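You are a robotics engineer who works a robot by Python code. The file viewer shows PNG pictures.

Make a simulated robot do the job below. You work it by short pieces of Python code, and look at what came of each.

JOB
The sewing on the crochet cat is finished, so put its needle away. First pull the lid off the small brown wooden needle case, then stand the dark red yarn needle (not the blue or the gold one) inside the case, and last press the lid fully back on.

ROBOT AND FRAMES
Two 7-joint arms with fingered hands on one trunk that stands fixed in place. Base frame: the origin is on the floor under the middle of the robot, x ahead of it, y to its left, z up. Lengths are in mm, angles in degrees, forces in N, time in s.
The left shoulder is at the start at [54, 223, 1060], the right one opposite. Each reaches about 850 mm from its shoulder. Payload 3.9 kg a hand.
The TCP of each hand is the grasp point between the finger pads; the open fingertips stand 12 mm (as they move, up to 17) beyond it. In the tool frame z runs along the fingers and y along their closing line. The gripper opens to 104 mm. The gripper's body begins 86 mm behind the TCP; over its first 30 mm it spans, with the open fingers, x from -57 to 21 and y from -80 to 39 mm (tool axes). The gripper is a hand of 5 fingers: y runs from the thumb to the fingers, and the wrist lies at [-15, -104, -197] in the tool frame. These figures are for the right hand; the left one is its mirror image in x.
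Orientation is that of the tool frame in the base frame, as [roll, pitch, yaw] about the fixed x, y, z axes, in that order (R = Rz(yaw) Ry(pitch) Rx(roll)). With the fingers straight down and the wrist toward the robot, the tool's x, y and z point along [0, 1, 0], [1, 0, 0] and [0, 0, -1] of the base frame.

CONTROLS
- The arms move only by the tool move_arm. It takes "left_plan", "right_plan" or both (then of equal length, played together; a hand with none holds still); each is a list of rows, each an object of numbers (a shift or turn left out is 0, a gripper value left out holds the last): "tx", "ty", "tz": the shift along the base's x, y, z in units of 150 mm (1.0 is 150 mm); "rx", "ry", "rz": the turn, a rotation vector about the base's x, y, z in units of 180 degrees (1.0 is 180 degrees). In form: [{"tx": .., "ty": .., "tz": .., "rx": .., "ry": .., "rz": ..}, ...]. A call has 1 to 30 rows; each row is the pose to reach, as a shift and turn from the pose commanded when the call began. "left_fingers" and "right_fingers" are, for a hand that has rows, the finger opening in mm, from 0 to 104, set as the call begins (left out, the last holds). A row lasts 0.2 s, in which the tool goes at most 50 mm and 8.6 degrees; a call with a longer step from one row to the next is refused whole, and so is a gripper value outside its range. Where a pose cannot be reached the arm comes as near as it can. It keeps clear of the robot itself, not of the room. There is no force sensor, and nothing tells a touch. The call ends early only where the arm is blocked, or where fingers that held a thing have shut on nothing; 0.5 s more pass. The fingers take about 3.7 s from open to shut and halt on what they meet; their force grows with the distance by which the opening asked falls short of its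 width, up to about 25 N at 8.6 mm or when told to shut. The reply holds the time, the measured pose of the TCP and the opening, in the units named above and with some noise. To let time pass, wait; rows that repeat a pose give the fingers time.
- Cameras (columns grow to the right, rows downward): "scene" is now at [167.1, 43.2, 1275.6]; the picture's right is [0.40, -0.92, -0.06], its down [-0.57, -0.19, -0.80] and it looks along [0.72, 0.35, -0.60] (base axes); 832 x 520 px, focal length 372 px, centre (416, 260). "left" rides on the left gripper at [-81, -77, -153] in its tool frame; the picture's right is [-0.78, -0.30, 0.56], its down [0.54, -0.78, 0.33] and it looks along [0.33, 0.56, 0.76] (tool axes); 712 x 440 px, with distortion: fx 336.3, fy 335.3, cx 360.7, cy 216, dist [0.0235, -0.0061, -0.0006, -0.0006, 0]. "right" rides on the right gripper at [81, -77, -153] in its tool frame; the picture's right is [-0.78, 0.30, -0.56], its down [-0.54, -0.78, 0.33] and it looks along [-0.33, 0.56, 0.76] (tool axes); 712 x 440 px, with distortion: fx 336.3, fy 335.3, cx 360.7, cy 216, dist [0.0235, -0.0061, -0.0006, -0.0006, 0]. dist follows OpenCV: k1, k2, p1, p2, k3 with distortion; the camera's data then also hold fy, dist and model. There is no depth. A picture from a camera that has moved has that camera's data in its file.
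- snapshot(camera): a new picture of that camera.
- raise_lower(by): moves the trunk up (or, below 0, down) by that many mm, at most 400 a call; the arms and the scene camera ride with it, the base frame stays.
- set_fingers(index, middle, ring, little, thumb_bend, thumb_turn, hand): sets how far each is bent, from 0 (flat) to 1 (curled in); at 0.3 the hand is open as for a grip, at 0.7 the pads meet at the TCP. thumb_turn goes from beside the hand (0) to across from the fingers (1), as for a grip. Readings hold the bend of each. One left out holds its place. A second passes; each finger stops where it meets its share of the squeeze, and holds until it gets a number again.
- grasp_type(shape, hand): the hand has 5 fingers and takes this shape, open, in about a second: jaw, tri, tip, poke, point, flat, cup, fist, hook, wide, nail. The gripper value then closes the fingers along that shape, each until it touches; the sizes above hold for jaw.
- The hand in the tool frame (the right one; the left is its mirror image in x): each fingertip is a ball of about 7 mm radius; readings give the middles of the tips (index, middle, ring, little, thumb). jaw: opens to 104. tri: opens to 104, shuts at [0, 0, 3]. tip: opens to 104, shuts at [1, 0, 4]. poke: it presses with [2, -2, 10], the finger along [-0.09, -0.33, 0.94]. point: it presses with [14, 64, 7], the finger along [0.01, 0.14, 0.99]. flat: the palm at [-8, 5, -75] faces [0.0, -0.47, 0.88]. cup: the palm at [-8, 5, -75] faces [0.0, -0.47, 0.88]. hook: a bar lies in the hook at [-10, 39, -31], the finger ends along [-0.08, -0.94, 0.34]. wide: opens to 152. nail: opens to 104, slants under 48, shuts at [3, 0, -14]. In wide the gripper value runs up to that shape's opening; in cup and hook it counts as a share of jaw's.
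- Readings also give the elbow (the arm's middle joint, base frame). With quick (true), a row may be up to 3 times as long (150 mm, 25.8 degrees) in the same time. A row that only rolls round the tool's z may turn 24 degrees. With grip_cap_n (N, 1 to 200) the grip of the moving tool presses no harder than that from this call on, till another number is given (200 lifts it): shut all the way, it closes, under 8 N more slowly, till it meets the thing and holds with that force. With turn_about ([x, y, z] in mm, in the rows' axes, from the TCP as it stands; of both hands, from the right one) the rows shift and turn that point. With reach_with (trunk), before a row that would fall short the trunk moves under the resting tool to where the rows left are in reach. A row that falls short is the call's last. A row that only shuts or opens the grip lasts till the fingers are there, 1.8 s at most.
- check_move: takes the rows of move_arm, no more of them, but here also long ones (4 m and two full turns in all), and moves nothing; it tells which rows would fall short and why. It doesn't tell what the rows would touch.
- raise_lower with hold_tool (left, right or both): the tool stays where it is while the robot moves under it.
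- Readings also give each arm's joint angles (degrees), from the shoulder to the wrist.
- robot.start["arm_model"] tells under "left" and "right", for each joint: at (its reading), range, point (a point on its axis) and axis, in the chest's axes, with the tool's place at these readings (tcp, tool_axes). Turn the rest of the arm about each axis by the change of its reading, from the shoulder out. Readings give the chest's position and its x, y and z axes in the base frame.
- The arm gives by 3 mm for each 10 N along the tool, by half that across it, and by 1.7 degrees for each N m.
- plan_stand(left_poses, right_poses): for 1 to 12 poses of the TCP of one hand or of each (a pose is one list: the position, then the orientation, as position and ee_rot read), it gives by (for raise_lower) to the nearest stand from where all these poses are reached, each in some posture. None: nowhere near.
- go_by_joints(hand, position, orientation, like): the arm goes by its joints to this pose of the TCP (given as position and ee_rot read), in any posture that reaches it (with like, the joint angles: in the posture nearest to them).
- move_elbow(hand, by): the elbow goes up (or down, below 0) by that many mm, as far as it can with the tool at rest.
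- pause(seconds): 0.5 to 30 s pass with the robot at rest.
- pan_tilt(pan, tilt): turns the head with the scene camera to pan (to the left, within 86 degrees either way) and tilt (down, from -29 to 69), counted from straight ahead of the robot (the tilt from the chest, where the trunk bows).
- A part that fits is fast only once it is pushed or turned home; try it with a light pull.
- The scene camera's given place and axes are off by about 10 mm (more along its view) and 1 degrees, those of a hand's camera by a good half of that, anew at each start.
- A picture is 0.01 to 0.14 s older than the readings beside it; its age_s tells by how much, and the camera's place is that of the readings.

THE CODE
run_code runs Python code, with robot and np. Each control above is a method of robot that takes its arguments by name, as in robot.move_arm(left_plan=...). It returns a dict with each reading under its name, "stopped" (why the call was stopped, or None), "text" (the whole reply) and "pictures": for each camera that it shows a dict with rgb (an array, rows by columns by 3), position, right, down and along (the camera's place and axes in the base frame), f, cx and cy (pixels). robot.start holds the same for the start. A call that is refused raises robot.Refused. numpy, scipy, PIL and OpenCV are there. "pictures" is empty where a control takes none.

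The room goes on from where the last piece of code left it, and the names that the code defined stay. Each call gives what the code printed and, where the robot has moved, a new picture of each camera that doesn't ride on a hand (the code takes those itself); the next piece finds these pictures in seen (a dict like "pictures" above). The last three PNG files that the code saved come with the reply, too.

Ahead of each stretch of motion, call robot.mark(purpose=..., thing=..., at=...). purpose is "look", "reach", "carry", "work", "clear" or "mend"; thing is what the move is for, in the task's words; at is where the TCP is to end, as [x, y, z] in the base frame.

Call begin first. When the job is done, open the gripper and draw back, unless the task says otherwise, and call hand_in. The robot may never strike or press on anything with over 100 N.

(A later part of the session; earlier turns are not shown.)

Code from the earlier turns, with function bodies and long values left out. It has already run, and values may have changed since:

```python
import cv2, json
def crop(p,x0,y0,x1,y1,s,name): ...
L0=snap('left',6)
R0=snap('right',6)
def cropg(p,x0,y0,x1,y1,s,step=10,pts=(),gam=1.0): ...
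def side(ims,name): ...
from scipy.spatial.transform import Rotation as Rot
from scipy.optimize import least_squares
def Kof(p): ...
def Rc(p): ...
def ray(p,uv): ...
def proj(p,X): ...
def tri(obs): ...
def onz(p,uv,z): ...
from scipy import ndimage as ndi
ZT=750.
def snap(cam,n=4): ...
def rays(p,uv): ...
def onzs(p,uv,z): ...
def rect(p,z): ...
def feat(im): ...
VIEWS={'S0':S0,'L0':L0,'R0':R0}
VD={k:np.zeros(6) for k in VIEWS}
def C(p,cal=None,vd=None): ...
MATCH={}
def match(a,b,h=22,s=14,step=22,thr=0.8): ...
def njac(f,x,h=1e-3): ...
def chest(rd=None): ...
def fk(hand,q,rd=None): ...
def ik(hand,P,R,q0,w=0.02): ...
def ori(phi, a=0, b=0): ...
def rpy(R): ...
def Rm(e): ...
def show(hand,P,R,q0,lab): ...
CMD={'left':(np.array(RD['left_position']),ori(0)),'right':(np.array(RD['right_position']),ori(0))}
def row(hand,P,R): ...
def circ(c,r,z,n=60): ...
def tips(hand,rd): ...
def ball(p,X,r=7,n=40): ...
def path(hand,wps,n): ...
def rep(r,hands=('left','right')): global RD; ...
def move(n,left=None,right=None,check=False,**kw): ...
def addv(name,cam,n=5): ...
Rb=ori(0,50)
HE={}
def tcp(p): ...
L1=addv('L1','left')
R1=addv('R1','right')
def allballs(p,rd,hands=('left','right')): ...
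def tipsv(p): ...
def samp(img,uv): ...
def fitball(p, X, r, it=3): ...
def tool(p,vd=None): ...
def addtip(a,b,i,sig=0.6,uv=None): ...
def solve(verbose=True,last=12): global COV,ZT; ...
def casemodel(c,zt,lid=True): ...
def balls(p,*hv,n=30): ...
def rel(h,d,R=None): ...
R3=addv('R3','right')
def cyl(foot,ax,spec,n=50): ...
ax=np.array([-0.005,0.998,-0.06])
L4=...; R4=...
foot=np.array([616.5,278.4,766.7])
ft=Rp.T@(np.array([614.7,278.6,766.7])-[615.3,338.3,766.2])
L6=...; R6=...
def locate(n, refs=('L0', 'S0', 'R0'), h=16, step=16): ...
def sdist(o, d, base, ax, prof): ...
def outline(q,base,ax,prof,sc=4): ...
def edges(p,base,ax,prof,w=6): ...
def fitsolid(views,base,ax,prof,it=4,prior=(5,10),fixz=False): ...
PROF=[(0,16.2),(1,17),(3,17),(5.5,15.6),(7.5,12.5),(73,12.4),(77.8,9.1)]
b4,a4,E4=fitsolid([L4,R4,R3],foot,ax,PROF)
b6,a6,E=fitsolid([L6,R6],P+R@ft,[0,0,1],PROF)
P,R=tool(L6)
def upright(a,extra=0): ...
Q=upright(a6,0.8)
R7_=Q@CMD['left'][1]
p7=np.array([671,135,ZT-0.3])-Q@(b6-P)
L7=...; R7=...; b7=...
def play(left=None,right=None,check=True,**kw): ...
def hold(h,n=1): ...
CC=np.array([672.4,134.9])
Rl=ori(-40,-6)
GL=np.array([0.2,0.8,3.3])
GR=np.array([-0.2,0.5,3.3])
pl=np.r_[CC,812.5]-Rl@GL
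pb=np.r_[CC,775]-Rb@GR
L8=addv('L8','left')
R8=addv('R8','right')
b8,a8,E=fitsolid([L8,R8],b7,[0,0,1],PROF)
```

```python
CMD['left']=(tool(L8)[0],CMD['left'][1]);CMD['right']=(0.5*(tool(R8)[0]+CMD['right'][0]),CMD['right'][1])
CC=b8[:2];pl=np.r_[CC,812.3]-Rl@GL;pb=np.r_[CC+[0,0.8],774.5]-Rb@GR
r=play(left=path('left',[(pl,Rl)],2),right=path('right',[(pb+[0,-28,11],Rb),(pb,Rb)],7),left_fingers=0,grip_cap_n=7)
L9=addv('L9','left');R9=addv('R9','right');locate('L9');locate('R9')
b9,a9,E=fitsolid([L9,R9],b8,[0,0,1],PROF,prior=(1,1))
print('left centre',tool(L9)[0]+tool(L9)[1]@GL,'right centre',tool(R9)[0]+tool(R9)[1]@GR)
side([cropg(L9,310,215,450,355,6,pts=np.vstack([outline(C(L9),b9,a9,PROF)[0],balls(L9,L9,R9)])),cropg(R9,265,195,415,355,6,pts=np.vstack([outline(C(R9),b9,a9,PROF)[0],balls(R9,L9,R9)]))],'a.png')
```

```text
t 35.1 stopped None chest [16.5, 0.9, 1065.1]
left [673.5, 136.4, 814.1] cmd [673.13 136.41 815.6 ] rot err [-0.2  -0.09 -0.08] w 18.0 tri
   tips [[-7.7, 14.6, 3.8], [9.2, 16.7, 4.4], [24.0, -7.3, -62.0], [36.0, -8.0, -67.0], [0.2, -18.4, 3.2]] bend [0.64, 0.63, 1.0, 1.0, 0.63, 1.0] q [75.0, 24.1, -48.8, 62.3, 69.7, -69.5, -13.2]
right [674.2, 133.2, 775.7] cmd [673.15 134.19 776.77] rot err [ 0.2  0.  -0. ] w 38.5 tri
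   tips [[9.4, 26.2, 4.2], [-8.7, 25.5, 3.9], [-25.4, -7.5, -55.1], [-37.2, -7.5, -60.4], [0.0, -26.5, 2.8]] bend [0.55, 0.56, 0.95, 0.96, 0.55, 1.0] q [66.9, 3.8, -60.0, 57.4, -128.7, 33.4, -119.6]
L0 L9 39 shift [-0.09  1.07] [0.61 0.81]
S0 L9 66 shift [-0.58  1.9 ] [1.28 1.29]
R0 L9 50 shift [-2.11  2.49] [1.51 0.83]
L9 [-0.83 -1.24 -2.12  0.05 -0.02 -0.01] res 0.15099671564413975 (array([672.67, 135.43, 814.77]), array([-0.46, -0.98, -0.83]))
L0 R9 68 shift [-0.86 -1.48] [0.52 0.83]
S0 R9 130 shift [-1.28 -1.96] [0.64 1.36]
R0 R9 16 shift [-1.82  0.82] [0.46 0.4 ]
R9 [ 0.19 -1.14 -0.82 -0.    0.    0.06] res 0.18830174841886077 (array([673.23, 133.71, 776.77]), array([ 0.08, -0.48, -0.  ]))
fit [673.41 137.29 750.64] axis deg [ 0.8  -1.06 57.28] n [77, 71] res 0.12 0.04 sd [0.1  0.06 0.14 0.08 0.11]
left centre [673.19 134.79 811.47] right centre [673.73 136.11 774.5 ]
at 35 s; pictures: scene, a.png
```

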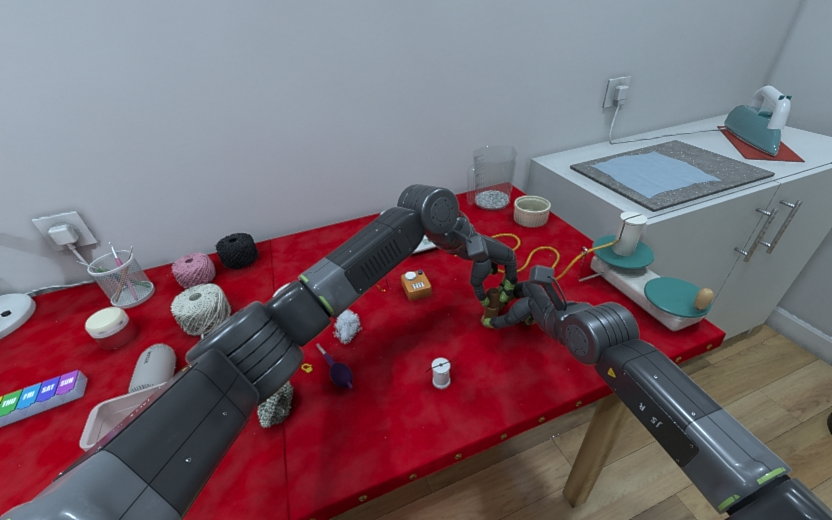

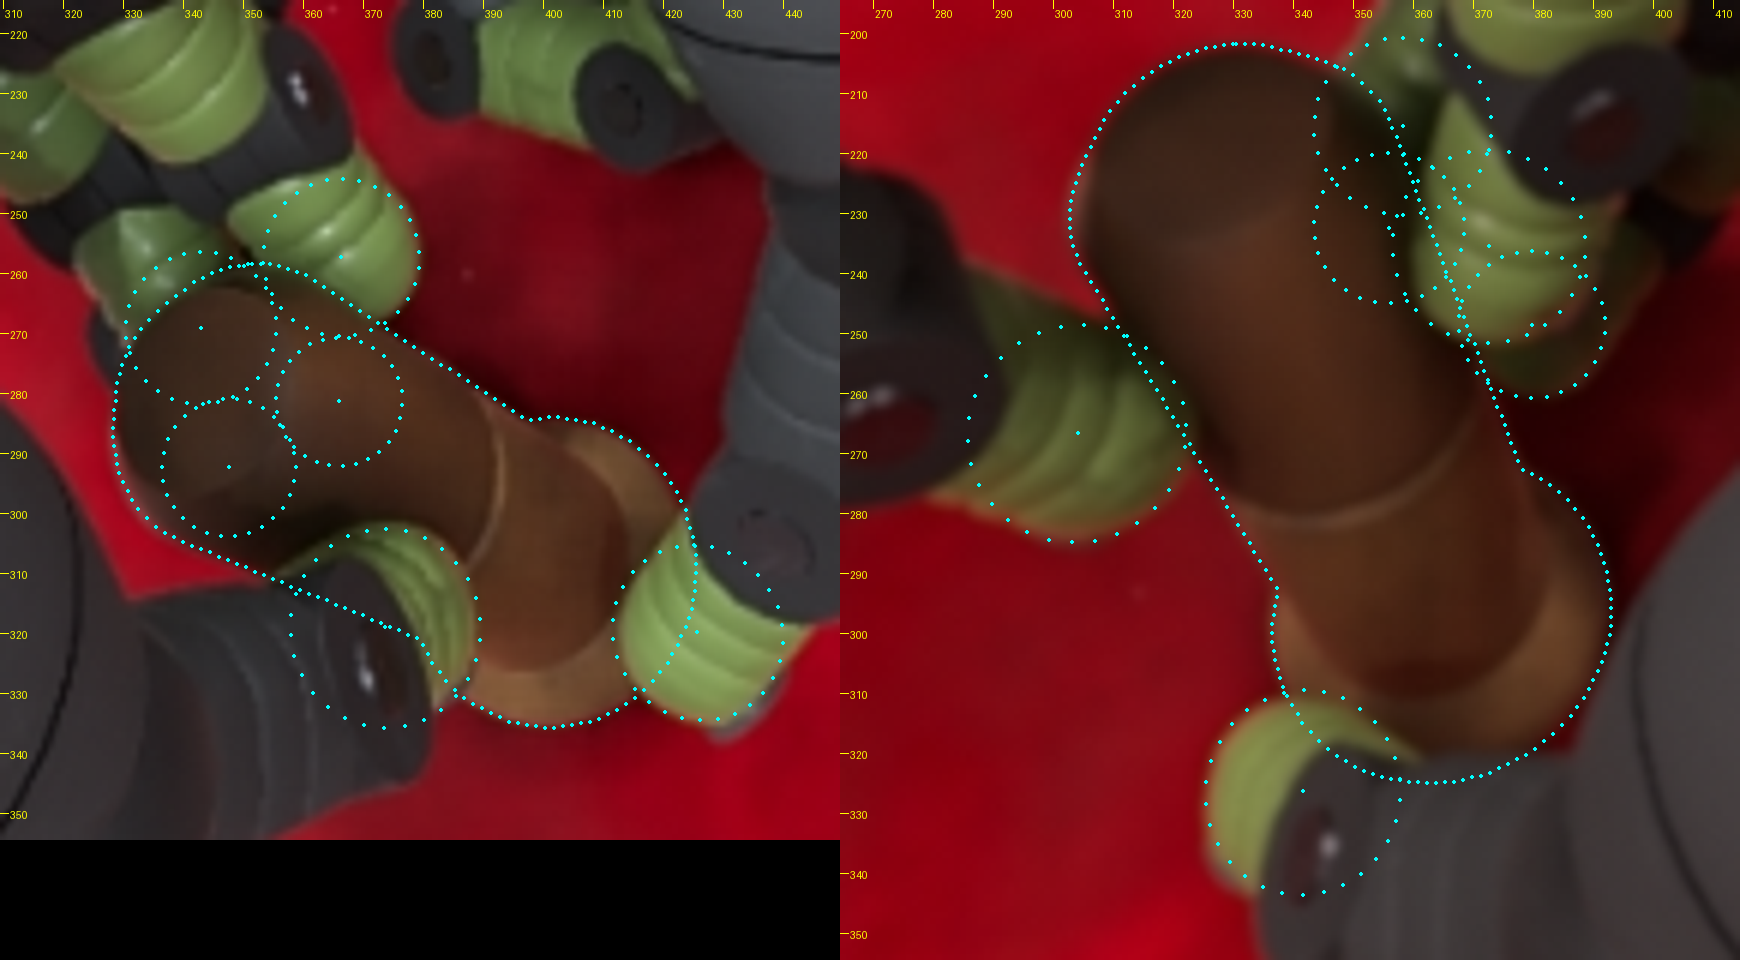

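```python
r=play(right=rel('right',[0,1.3,0]),right_fingers=0,grip_cap_n=7)
print(r['left_fingertips'],r['left_width'])
L10=addv('L10','left');R10=addv('R10','right');locate('L10');locate('R10')
b10,a10,E=fitsolid([L10,R10],b9,a9,PROF,prior=(1,2))
print('left centre',tool(L10)[0]+tool(L10)[1]@GL,'right centre',tool(R10)[0]+tool(R10)[1]@GR)
side([cropg(L10,310,215,450,355,6,pts=np.vstack([outline(C(L10),b10,a10,PROF)[0],balls(L10,L10,R10)]),gam=.7),cropg(R10,265,195,415,355,6,pts=np.vstack([outline(C(R10),b10,a10,PROF)[0],balls(R10,L10,R10)]),gam=.7)],'a.png')
```

```text
t 35.8 stopped None chest [16.5, 0.9, 1065.1]
right [673.9, 135.7, 777.6] cmd [673.15 135.49 776.77] rot err [ 0.2   0.19 -0.17] w 24.4 tri
   tips [[9.1, 18.4, 4.2], [-9.4, 19.2, 3.7], [-25.4, -7.5, -55.1], [-37.2, -7.5, -60.4], [0.3, -20.0, 2.5]] bend [0.61, 0.61, 0.95, 0.96, 0.6, 1.0] q [67.1, 3.4, -60.1, 56.8, -128.5, 33.3, -119.8]
[[-9.9, 13.4, 4.7], [8.8, 16.0, 4.7], [24.9, -5.3, -64.8], [36.4, -6.1, -69.7], [0.2, -18.4, 3.2]] 17.7
L0 L10 43 shift [-0.18  0.97] [0.59 0.81]
S0 L10 68 shift [-0.52  1.8 ] [1.23 1.28]
R0 L10 51 shift [-2.11  2.45] [1.48 0.82]
L10 [-0.92 -1.24 -2.11  0.05 -0.01 -0.01] res 0.13723292074693236 (array([672.59, 135.4 , 814.94]), array([-0.54, -1.01, -0.66]))
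L0 R10 67 shift [-1.1   1.29] [0.34 0.48]
S0 R10 127 shift [-1.18  1.65] [0.38 0.48]
R0 R10 14 shift [-1.81  1.66] [0.39 0.29]
R10 [ 1.07 -0.7  -0.19  0.04  0.09 -0.04] res 0.17174142617527502 (array([674.31, 135.07, 777.01]), array([ 1.16, -0.42,  0.24]))
fit [674.88 137.64 750.57] axis deg [-0.65 -1.38 57.28] n [64, 58] res 0.1 0.03 sd [0.15 0.08 0.14 0.09 0.13]
left centre [673.11 134.76 811.64] right centre [674.81 137.48 774.74]
at 36 s; pictures: scene, a.png
```

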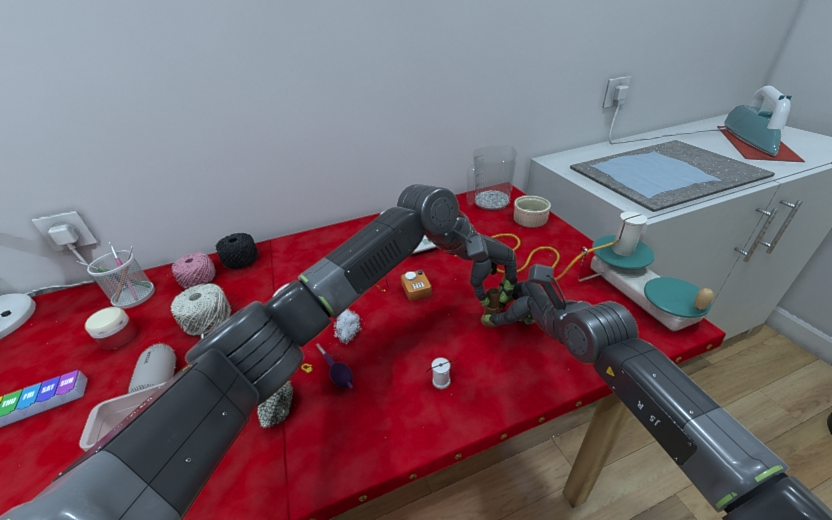

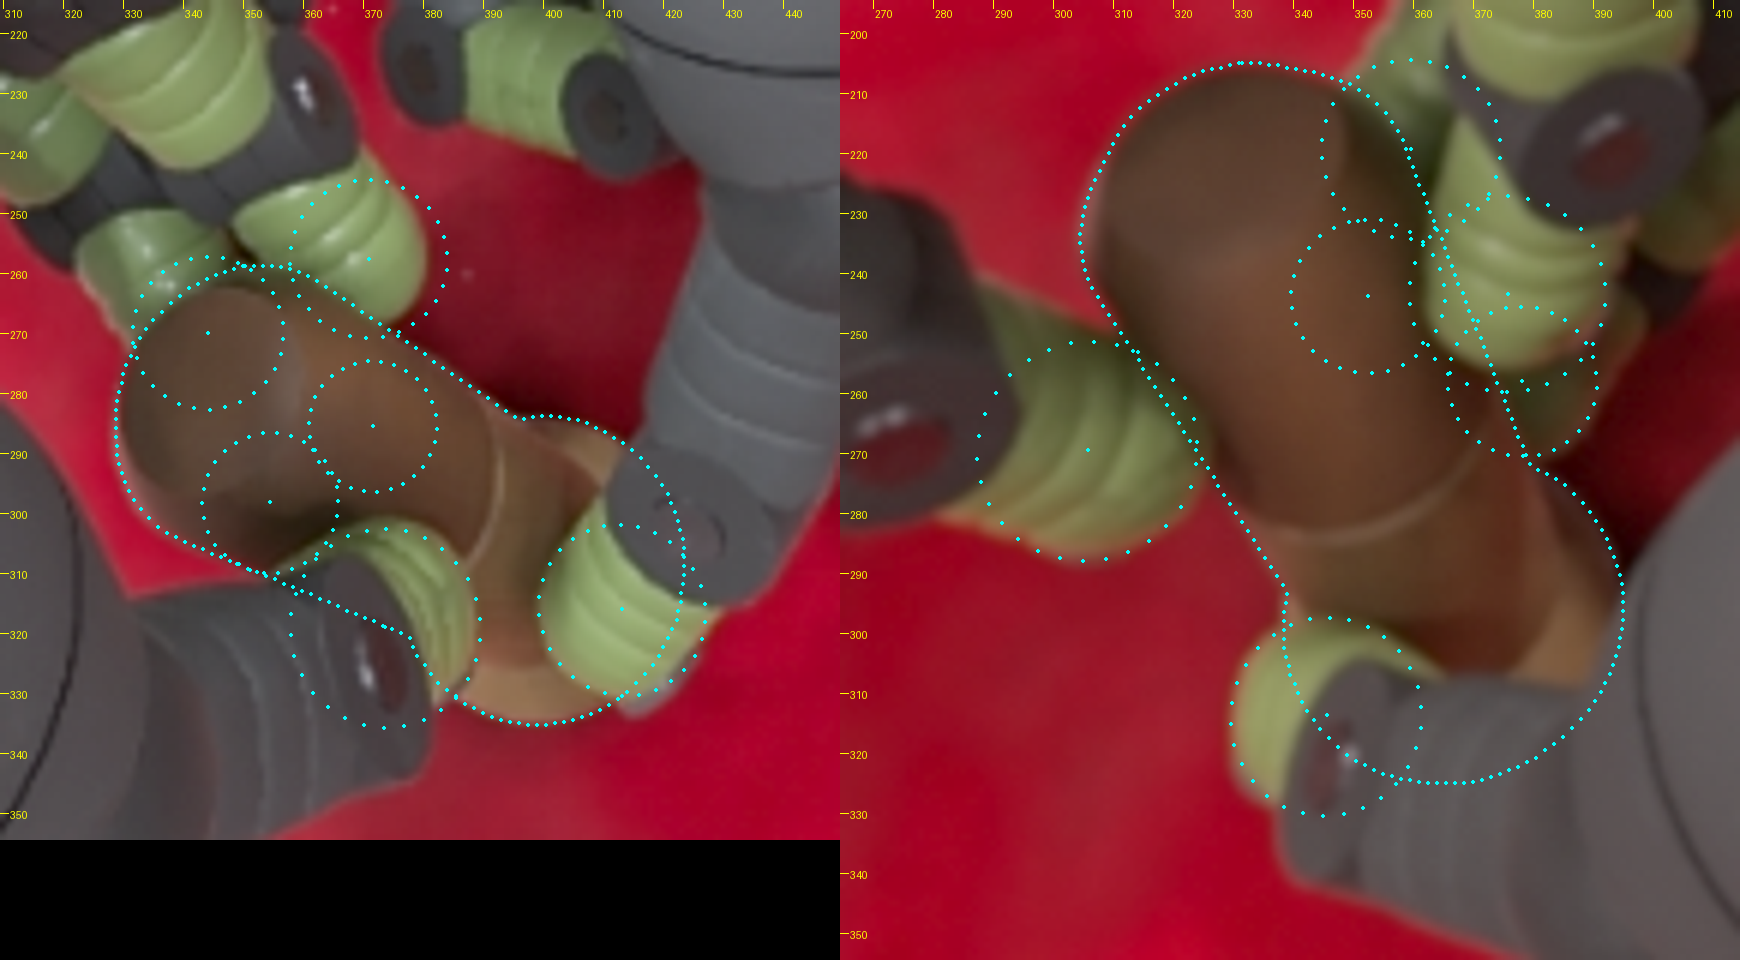

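```python
def look(n,cams=('left','right'),k=4):
    o=[]
    for c in cams:
        nm=c[0].upper()+str(n);o.append(addv(nm,c,k))
    import io,contextlib
    for p in o:
        s=io.StringIO()
        with contextlib.redirect_stdout(s): locate(p['name'])
        print(s.getvalue().strip().split('\n')[-1])
    return o
L11,R11=look(11)
b11,a11,E=fitsolid([L11,R11],b10,a10,PROF,prior=(1,2))
side([cropg(L11,310,215,450,355,6,pts=np.vstack([outline(C(L11),b11,a11,PROF)[0],balls(L11,L11,R11)]),gam=.7),cropg(R11,265,195,415,355,6,pts=np.vstack([outline(C(R11),b11,a11,PROF)[0],balls(R11,L11,R11)]),gam=.7)],'a.png')
```

```text
L11 [-0.93 -1.24 -2.13  0.04 -0.01 -0.01] res 0.14932683725884383 (array([672.58, 135.41, 814.95]), array([-0.55, -1.  , -0.65]))
R11 [ 1.06 -0.75 -0.2   0.03  0.1  -0.04] res 0.17621474912521787 (array([674.32, 135.08, 777.04]), array([ 1.17, -0.41,  0.26]))
fit [674.92 137.68 750.62] axis deg [-0.69 -1.44 57.27] n [65, 58] res 0.1 0.03 sd [0.14 0.08 0.16 0.1  0.15]
at 36 s; pictures: a.png
```

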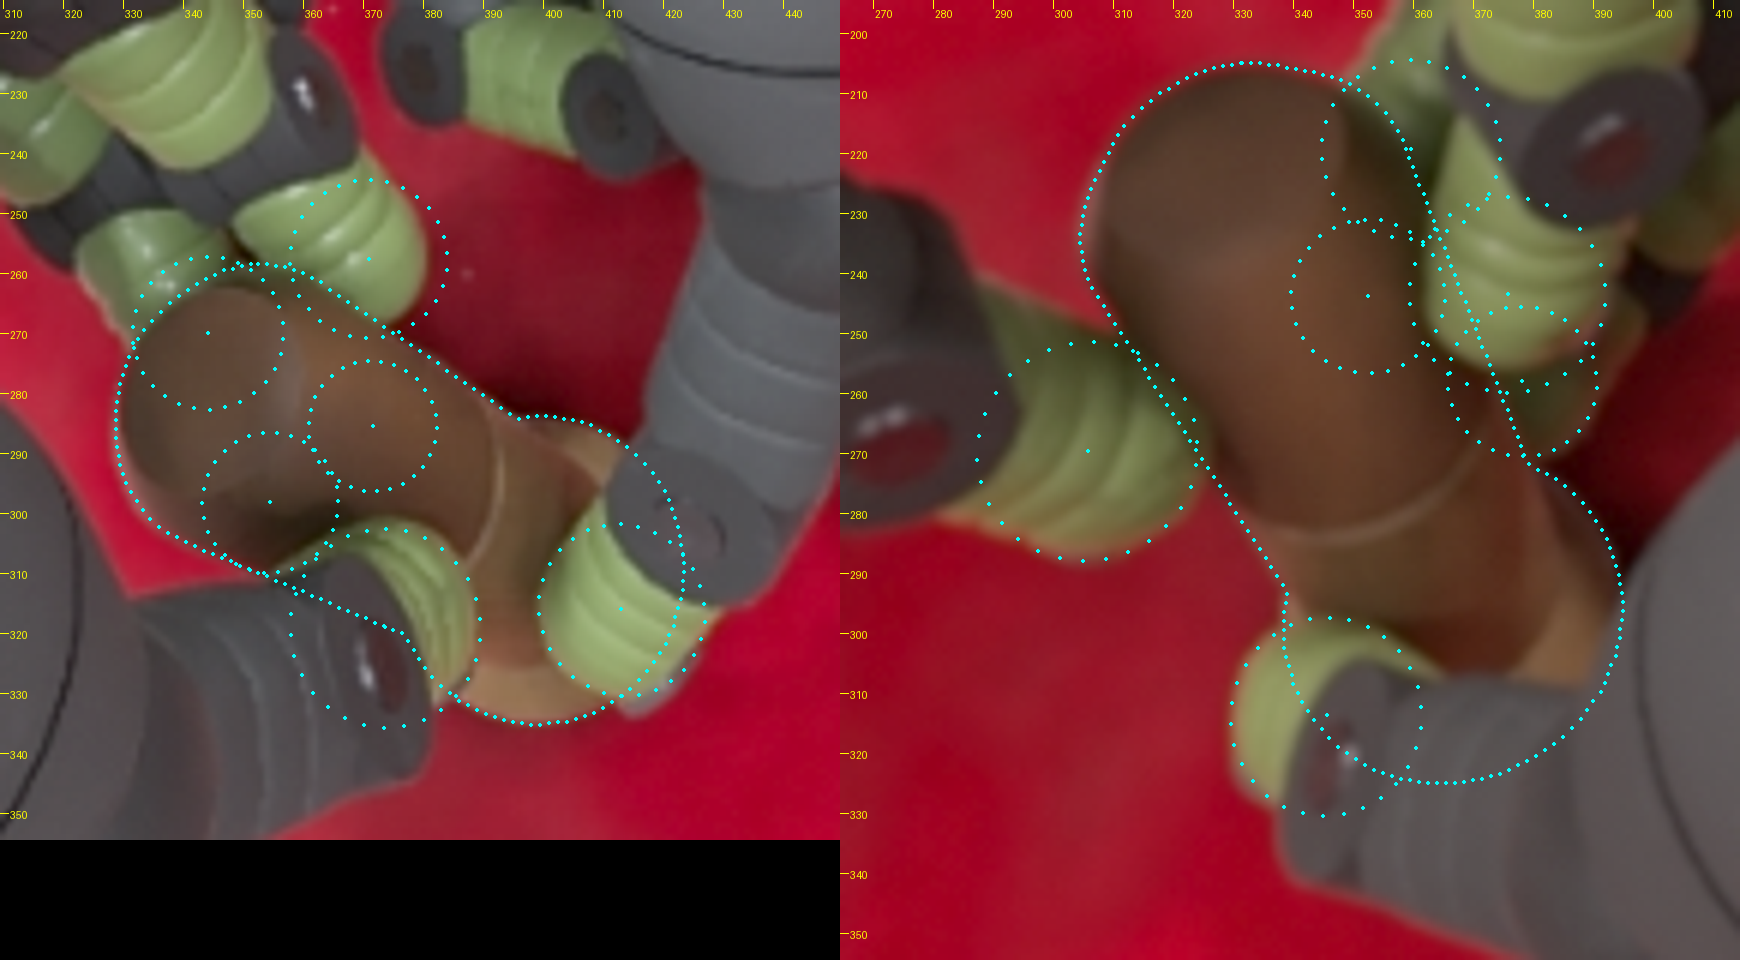

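```python
LID0=CMD['left']
robot.mark(purpose='work',thing='lid of the needle case',at=[float(v) for v in CMD['left'][0]+[0,0,40]])
r=play(left=hold('left',3)+path('left',rel('left',[0.4,0.8,8]),6),right=path('right',rel('right',[0,0,-1.2]),4))
L12,R12=look(12)
side([cropg(L12,310,215,450,355,6,pts=np.vstack([outline(C(L12),b11,a11,PROF)[0]]),gam=.7),cropg(R12,265,175,415,335,6,pts=np.vstack([outline(C(R12),b11,a11,PROF)[0]]),gam=.7)],'a.png')
```

```text
t 38.0 stopped None chest [16.6, 0.9, 1065.1]
left [675.4, 136.5, 822.1] cmd [673.53 137.21 823.6 ] rot err [-0.2  -0.09 -0.08] w 16.6 tri
   tips [[-9.7, 13.0, 3.8], [9.0, 16.9, 3.7], [24.7, -4.1, -65.4], [36.4, -6.1, -69.7], [-1.7, -16.9, 3.7]] bend [0.65, 0.63, 1.0, 1.0, 0.63, 1.0] q [75.7, 24.0, -48.6, 62.1, 69.9, -70.1, -13.2]
right [673.0, 135.7, 777.0] cmd [673.15 135.49 775.57] rot err [ 0.2   0.13 -0.05] w 19.5 tri
   tips [[10.7, 15.8, 5.1], [-8.1, 16.5, 4.1], [-25.6, -4.3, -65.0], [-36.7, -5.6, -69.8], [2.5, -17.6, 2.1]] bend [0.62, 0.63, 1.0, 1.0, 0.61, 1.0] q [67.0, 3.4, -60.1, 56.8, -128.6, 33.1, -119.7]
L12 [-0.61 -0.74 -0.3   0.02  0.07 -0.04] res 0.13644420638185578 (array([673.91, 136.36, 821.82]), array([ 0.38, -0.86, -1.79]))
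R12 [-0.54 -1.63 -0.65  0.1   0.01  0.03] res 0.19632946256295022 (array([673.87, 135.74, 776.31]), array([0.72, 0.25, 0.73]))
at 38 s; pictures: scene, a.png
```

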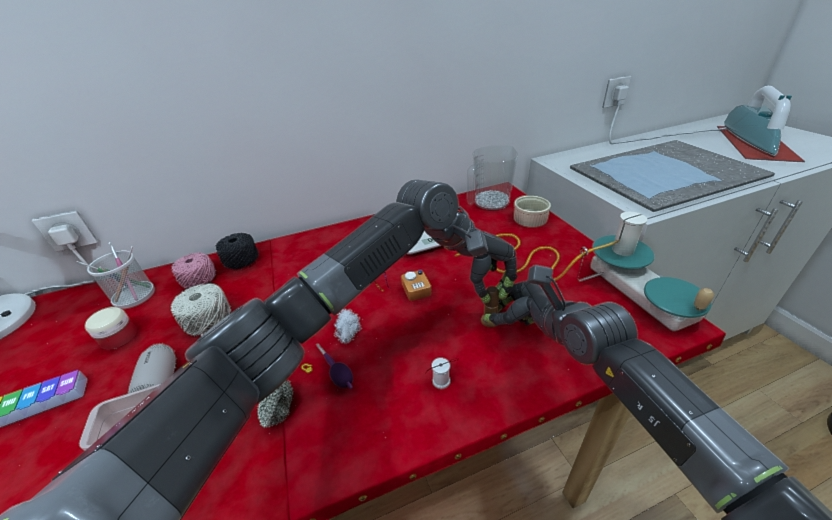

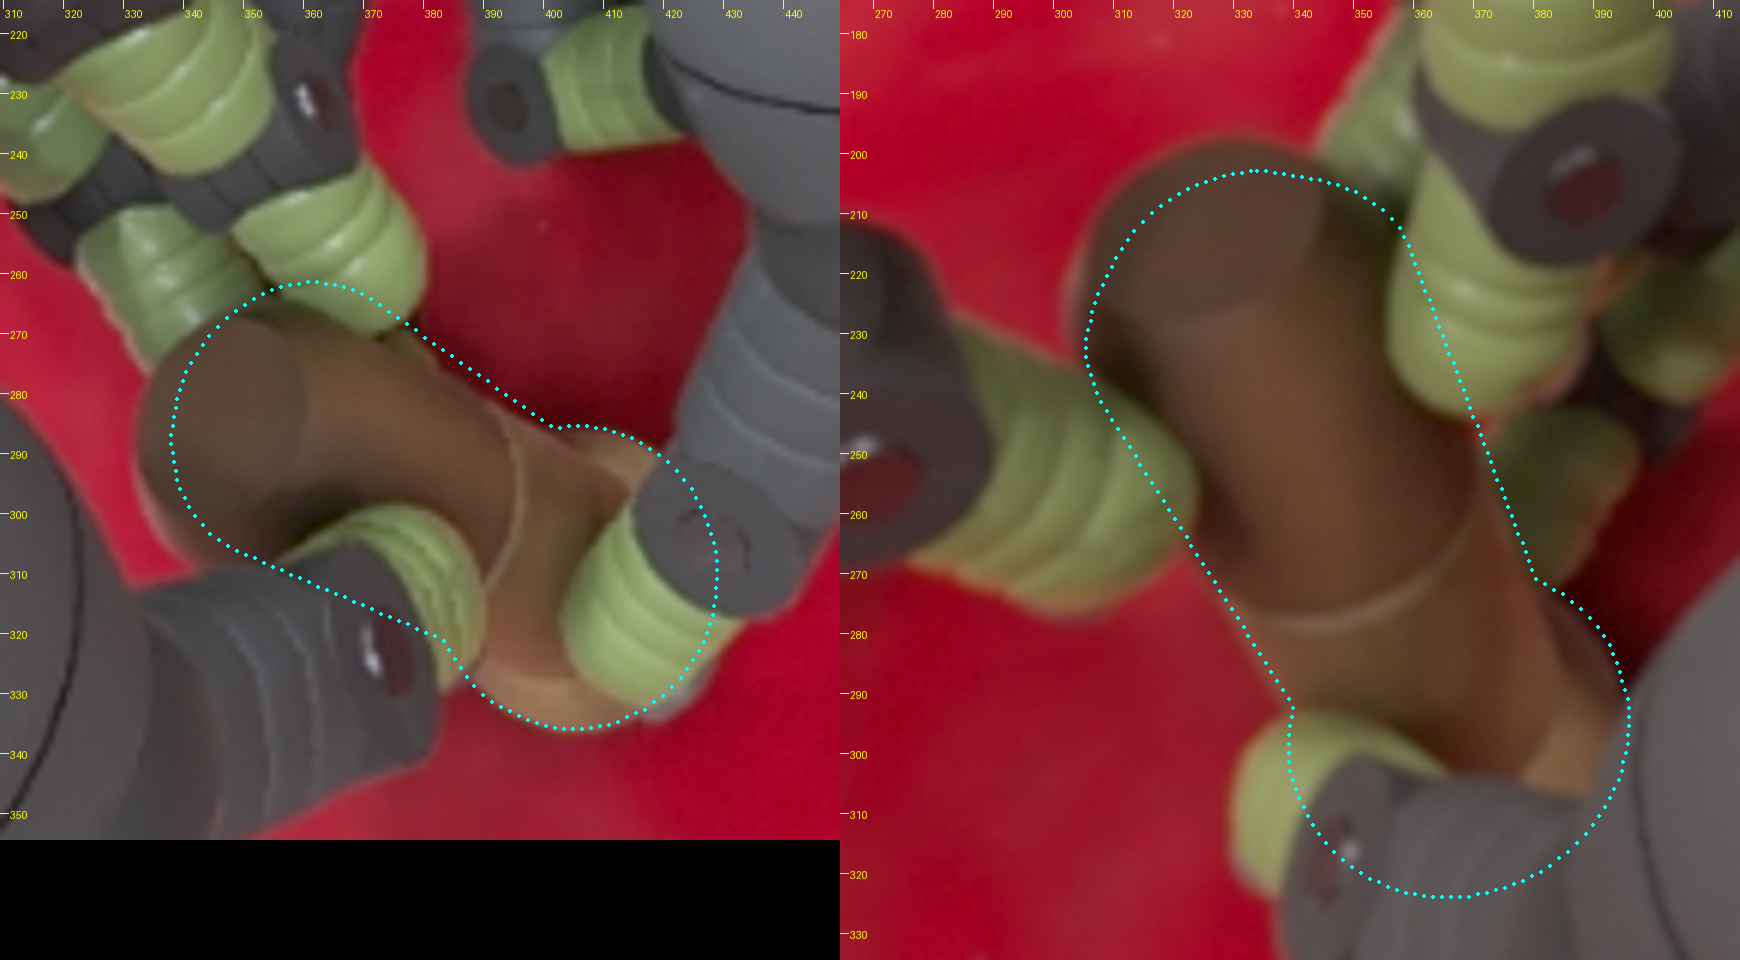

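```python
b12,a12,E=fitsolid([L12,R12],b11+[0,0,3],[0,0,1],PROF,prior=(3,4))
for (Lv,Rv,b,a) in ((L9,R9,b9,a9),(L11,R11,b11,a11),(L12,R12,b12,a12)):
    for v in (Lv,Rv):
        P,R=tool(v);T=P+np.array(v['rd'][v['cam']+'_fingertips'])[[0,1,4]]@R.T;h=(T-b)@a;rr=T-b-np.outer(h,a)
        print(v['name'],'h',h,'r',np.linalg.norm(rr,axis=1),'az',np.degrees(np.arctan2(rr[:,1],rr[:,0])))
side([cropg(L12,310,215,450,355,6,pts=np.vstack([outline(C(L12),b12,a12,PROF)[0]]),gam=.7),cropg(R12,265,175,415,335,6,pts=np.vstack([outline(C(R12),b12,a12,PROF)[0]]),gam=.7)],'a.png')
side([cropg(R11,200,110,440,350,4,20,gam=.7),cropg(R12,200,110,440,350,4,20,gam=.7)],'b.png')
```

```text
fit [673.48 137.56 751.82] axis deg [ 2.46  0.68 57.24] n [66, 53] res 0.09 0.04 sd [0.13 0.07 0.14 0.1  0.12]
L9 h [61.63 59.19 60.42] r [16.88 17.52 19.2 ] az [-74.88 -16.21 145.12]
R9 h [30.83 17.34 24.05] r [26.36 25.74 27.03] az [  13.6   -13.21 -177.98]
L11 h [61.24 58.75 60.96] r [17.41 16.65 19.22] az [-83.37 -16.76 145.16]
R11 h [30.24 16.65 25.39] r [19.56 19.51 20.3 ] az [ 21.5  -16.09 179.48]
L12 h [67.23 66.11 65.86] r [18.09 17.26 18.2 ] az [-86.69 -21.49 156.38]
R12 h [30.18 16.25 24.37] r [17.23 16.69 18.29] az [ 29.83 -14.13 176.45]
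at 38 s; pictures: a.png, b.png
```

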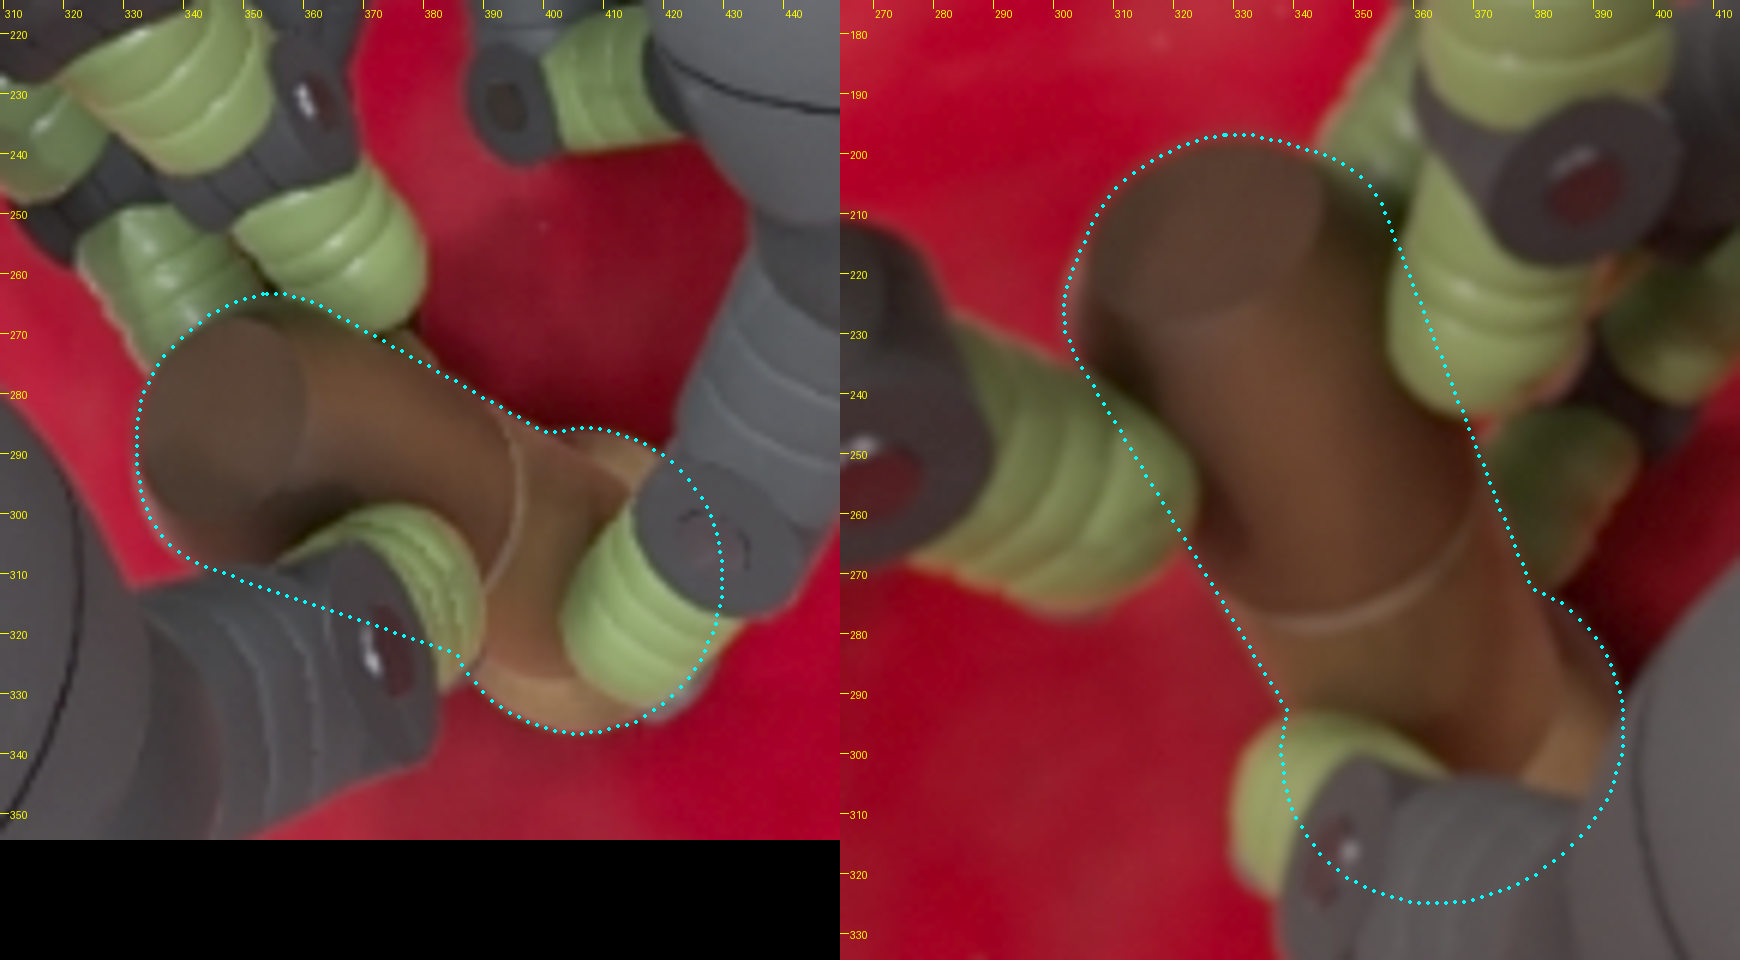

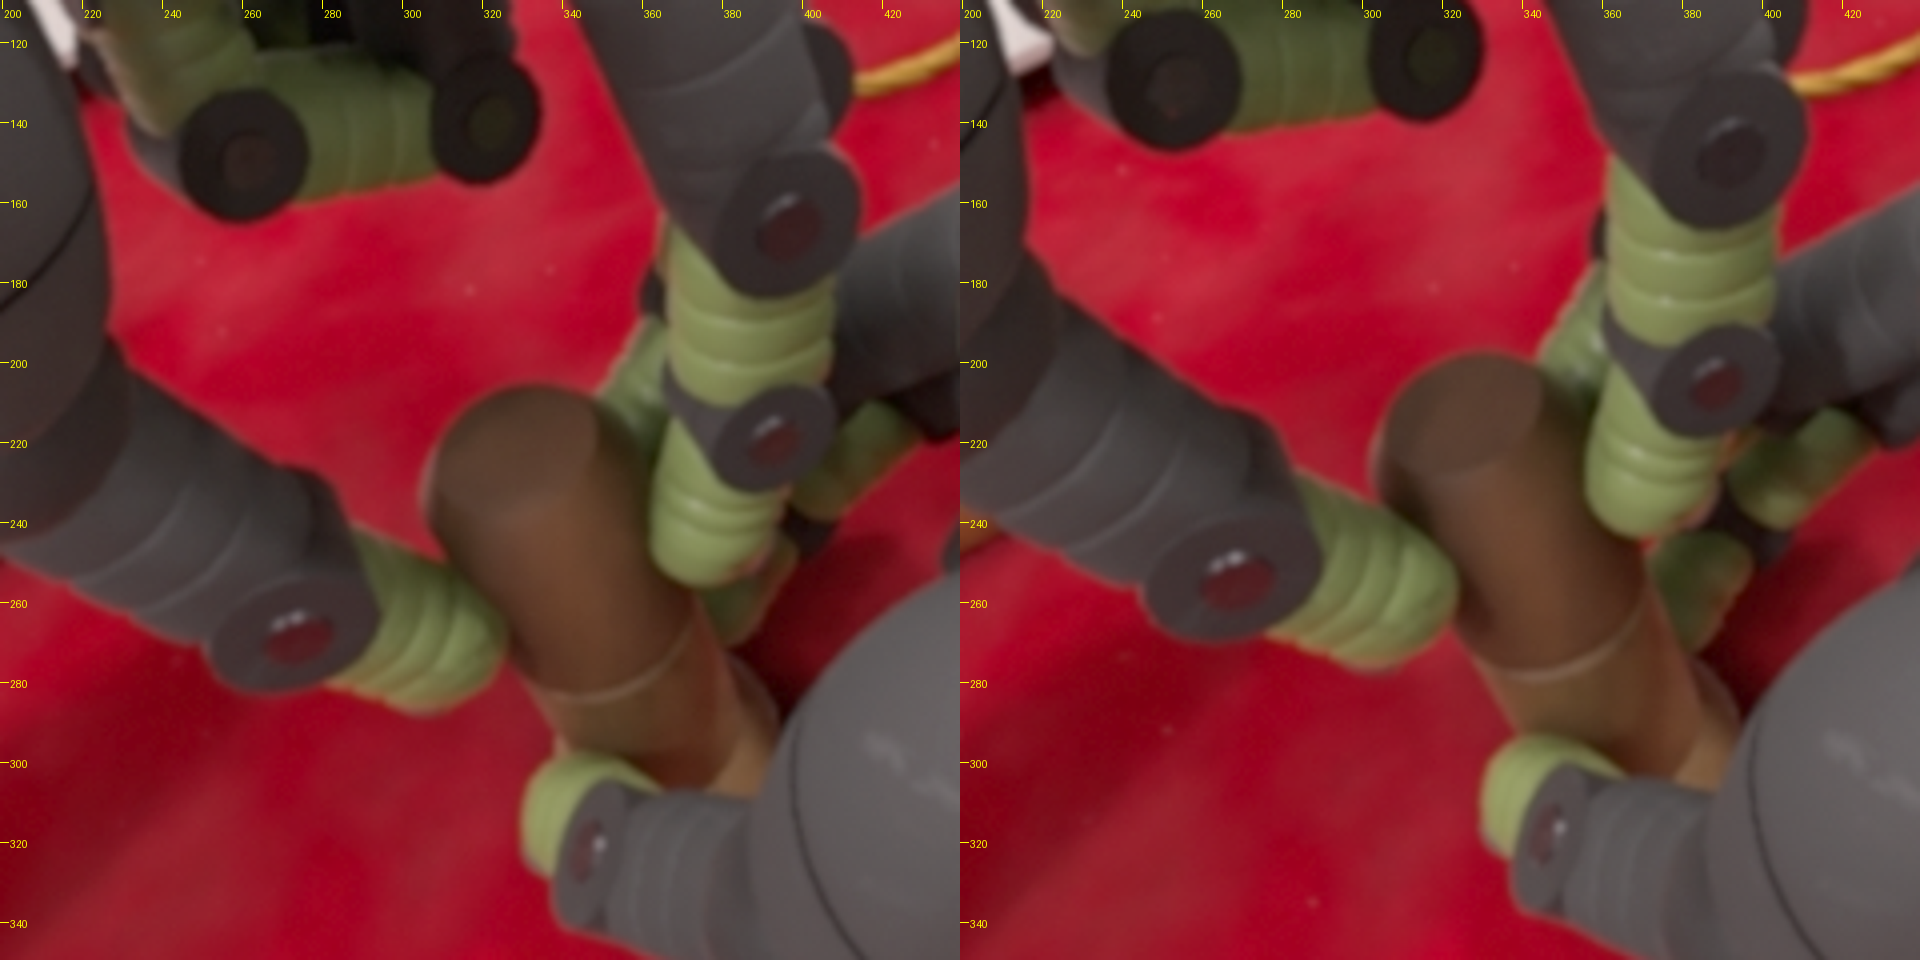

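```python
robot.mark(purpose='mend',thing='lid of the needle case',at=[674,138,808])
r=play(left=path('left',rel('left',[0,0,-3]),1),left_fingers=29)
r=play(left=path('left',rel('left',[0.2,1.2,-11.5]),4))
print(r['right_fingertips'],r['right_width'])
L13,R13=look(13)
b13,a13,E=fitsolid([L13,R13],b11,[0,0,1],PROF,prior=(3,4))
def grips(Lv,Rv,b,a):
    for v in (Lv,Rv):
        P,R=tool(v);T=P+np.array(v['rd'][v['cam']+'_fingertips'])[[0,1,4]]@R.T;h=(T-b)@a;rr=T-b-np.outer(h,a)
        g=P+R@[0,0,3.3];c=b+a*((g-b)@a)
        print(v['name'],'h',h,'r',np.linalg.norm(rr,axis=1),'az',np.degrees(np.arctan2(rr[:,1],rr[:,0])),'axis in tool',R.T@(c-P))
def both(Lv,Rv,b,a,prof=None,name='a.png'):
    prof=prof or PROF
    side([cropg(Lv,305,215,450,355,6,pts=np.vstack([outline(C(Lv),b,a,prof)[0],balls(Lv,Lv,n=16)]),gam=.7),cropg(Rv,265,180,415,340,6,pts=np.vstack([outline(C(Rv),b,a,prof)[0],balls(Rv,Lv,n=16)]),gam=.7)],name)
grips(L13,R13,b13,a13);both(L13,R13,b13,a13)
```

```text
t 38.9 stopped None chest [16.3, 0.8, 1065.1]
left [675.0, 137.5, 818.7] cmd [673.53 137.21 820.6 ] rot err [-0.2  -0.09 -0.08] w 23.9 tri
   tips [[-9.0, 17.8, 3.9], [9.0, 19.9, 4.2], [24.7, -5.1, -64.8], [36.4, -6.1, -69.7], [-1.0, -22.6, 3.0]] bend [0.61, 0.6, 1.0, 1.0, 0.6, 1.0] q [75.4, 24.0, -48.6, 62.0, 69.8, -69.9, -13.4]
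t 40.3 stopped None chest [17.4, 1.2, 1065.4]
left [675.2, 137.9, 811.3] cmd [673.73 138.41 809.1 ] rot err [-0.37 -0.6   0.07] w 27.5 tri
   tips [[-8.6, 22.2, 3.4], [9.0, 19.9, 4.2], [25.3, -7.2, -54.9], [36.3, -8.5, -61.5], [-1.8, -22.7, 2.6]] bend [0.58, 0.6, 0.95, 0.96, 0.6, 1.0] q [74.6, 24.1, -48.5, 61.9, 69.5, -68.9, -13.9]
[[8.4, 15.2, 4.5], [-8.1, 16.5, 4.1], [-25.6, -4.3, -65.0], [-36.7, -5.6, -69.8], [1.1, -18.6, 2.0]] 19.4
L13 [-0.08 -1.28 -0.09 -0.03  0.07  0.07] res 0.13185915751892574 (array([674.57, 138.28, 812.54]), array([ 0.84, -0.14,  3.44]))
R13 [ 0.04 -0.49 -0.78  0.01  0.07 -0.05] res 0.16409385619592182 (array([673.46, 135.2 , 774.38]), array([ 0.31, -0.29, -1.2 ]))
fit [673.38 136.42 750.04] axis deg [ 0.2   0.15 57.3 ] n [76, 82] res 0.11 0.03 sd [0.14 0.09 0.13 0.11 0.14]
L13 h [60.27 57.7  59.81] r [22.97 22.24 23.01] az [-57.55 -11.82 140.41] axis in tool [-1.59  0.3   3.46]
R13 h [27.88 15.4  24.  ] r [16.98 16.78 18.63] az [ 26.13 -11.46 176.85] axis in tool [-0.8   0.01  2.33]
at 40 s; pictures: scene, a.png
```

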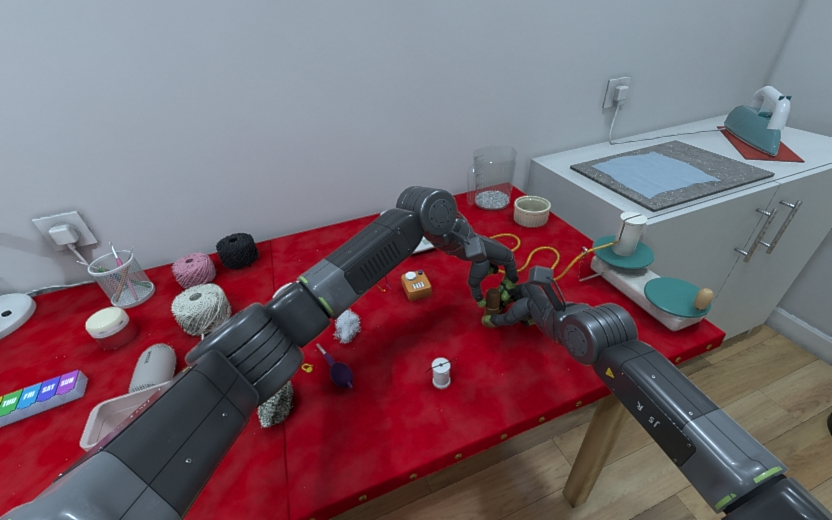

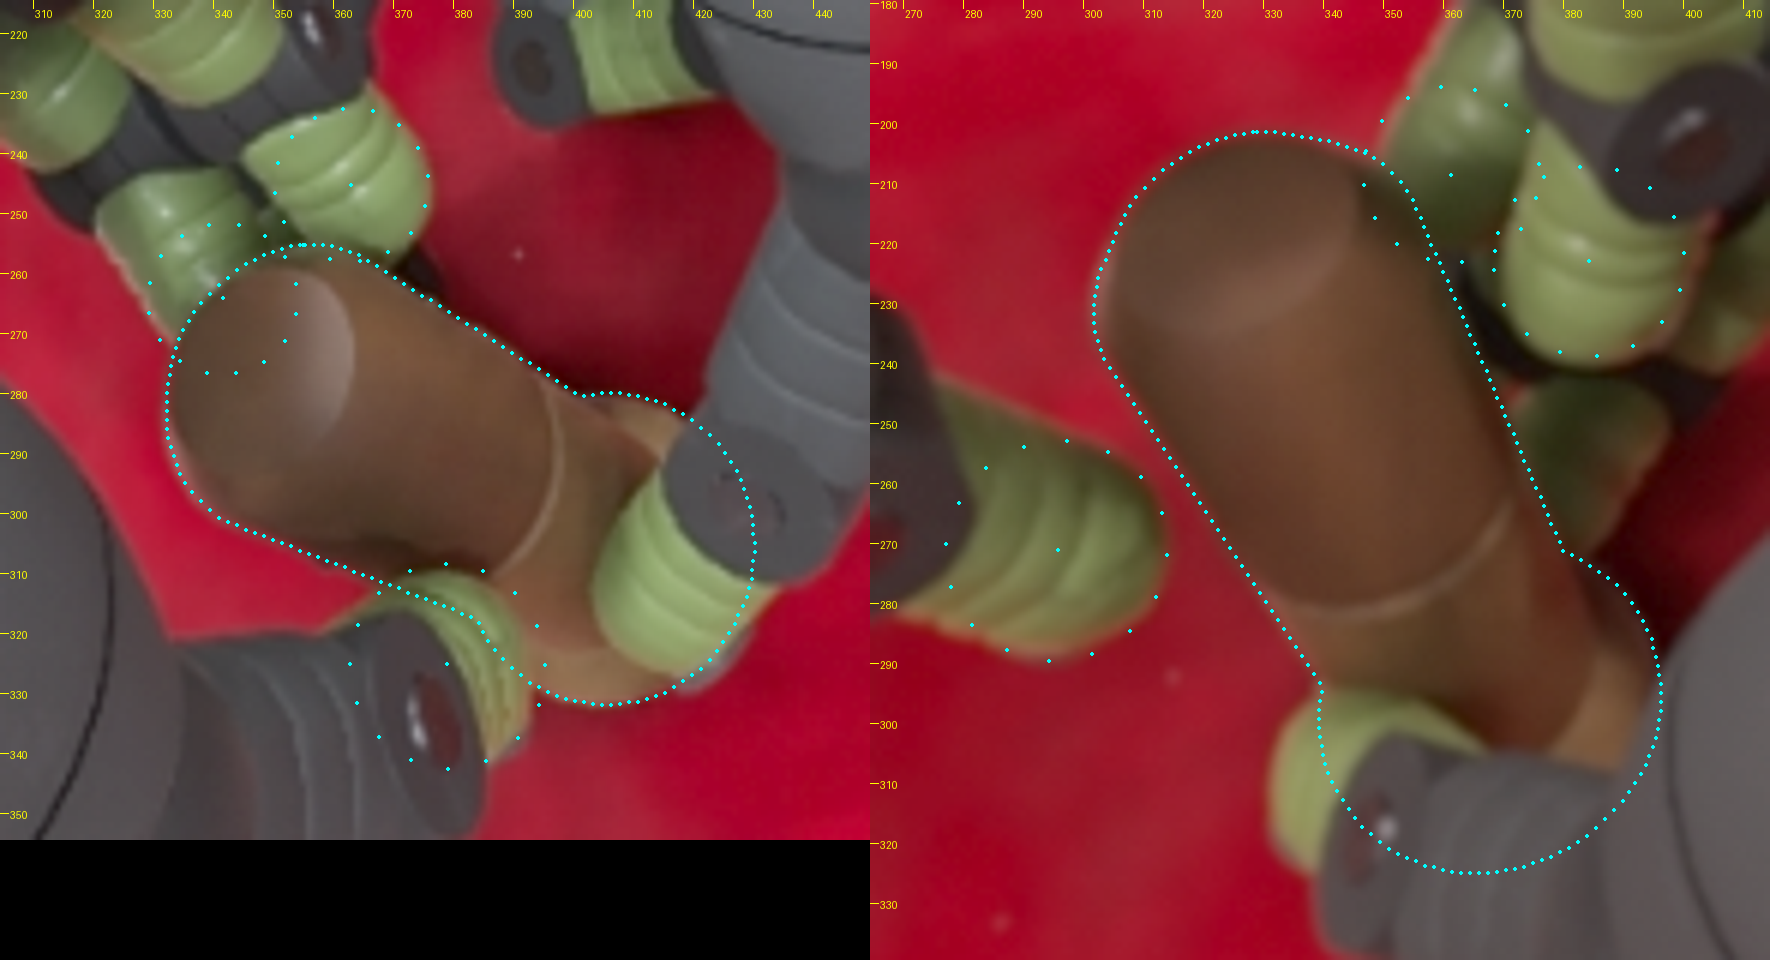

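```python
robot.mark(purpose='reach',thing='lid of the needle case',at=[674,138,810])
r=play(left=rel('left',[-0.4,-0.5,1.2])*4,left_fingers=0,grip_cap_n=7.5)
print(r['right_fingertips'],r['right_width'])
L14,R14=look(14)
b14,a14,E=fitsolid([L14,R14],b13,[0,0,1],PROF,prior=(3,4))
grips(L14,R14,b14,a14);both(L14,R14,b14,a14)
```

```text
t 41.6 stopped None chest [17.9, 1.2, 1065.4]
left [675.0, 139.0, 811.7] cmd [673.33 137.91 810.3 ] rot err [-0.13 -0.15  0.02] w 15.5 tri
   tips [[-8.6, 15.2, 3.7], [9.9, 14.3, 4.6], [25.3, -7.1, -59.1], [36.8, -7.7, -65.0], [1.6, -17.7, 2.8]] bend [0.63, 0.65, 0.98, 0.98, 0.63, 1.0] q [74.7, 24.0, -48.6, 61.8, 69.5, -69.2, -13.8]
[[8.6, 14.8, 4.1], [-8.6, 15.5, 2.7], [-25.6, -4.3, -65.0], [-36.5, -5.4, -69.5], [2.0, -19.3, 3.4]] 20.1
L14 [-0.79 -1.28 -0.41  0.05  0.03  0.  ] res 0.1567954579433553 (array([673.95, 138.27, 811.34]), array([0.62, 0.36, 1.03]))
R14 [ 0.09 -0.11  1.19  0.04  0.14 -0.08] res 0.18250648350879778 (array([673.57, 135.54, 775.06]), array([ 0.42,  0.05, -0.51]))
fit [672.91 136.18 750.53] axis deg [-0.56 -0.32 57.29] n [67, 58] res 0.12 0.01 sd [0.14 0.08 0.13 0.09 0.14]
L14 h [58.08 55.07 57.82] r [16.08 18.57 18.49] az [-62.05   1.21 127.02] axis in tool [-2.52  0.31  3.59]
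R14 h [28.26 16.   24.12] r [17.74 16.77 18.72] az [ 27.27 -13.89 169.44] axis in tool [-1.31 -0.87  1.77]
at 42 s; pictures: scene, a.png
```

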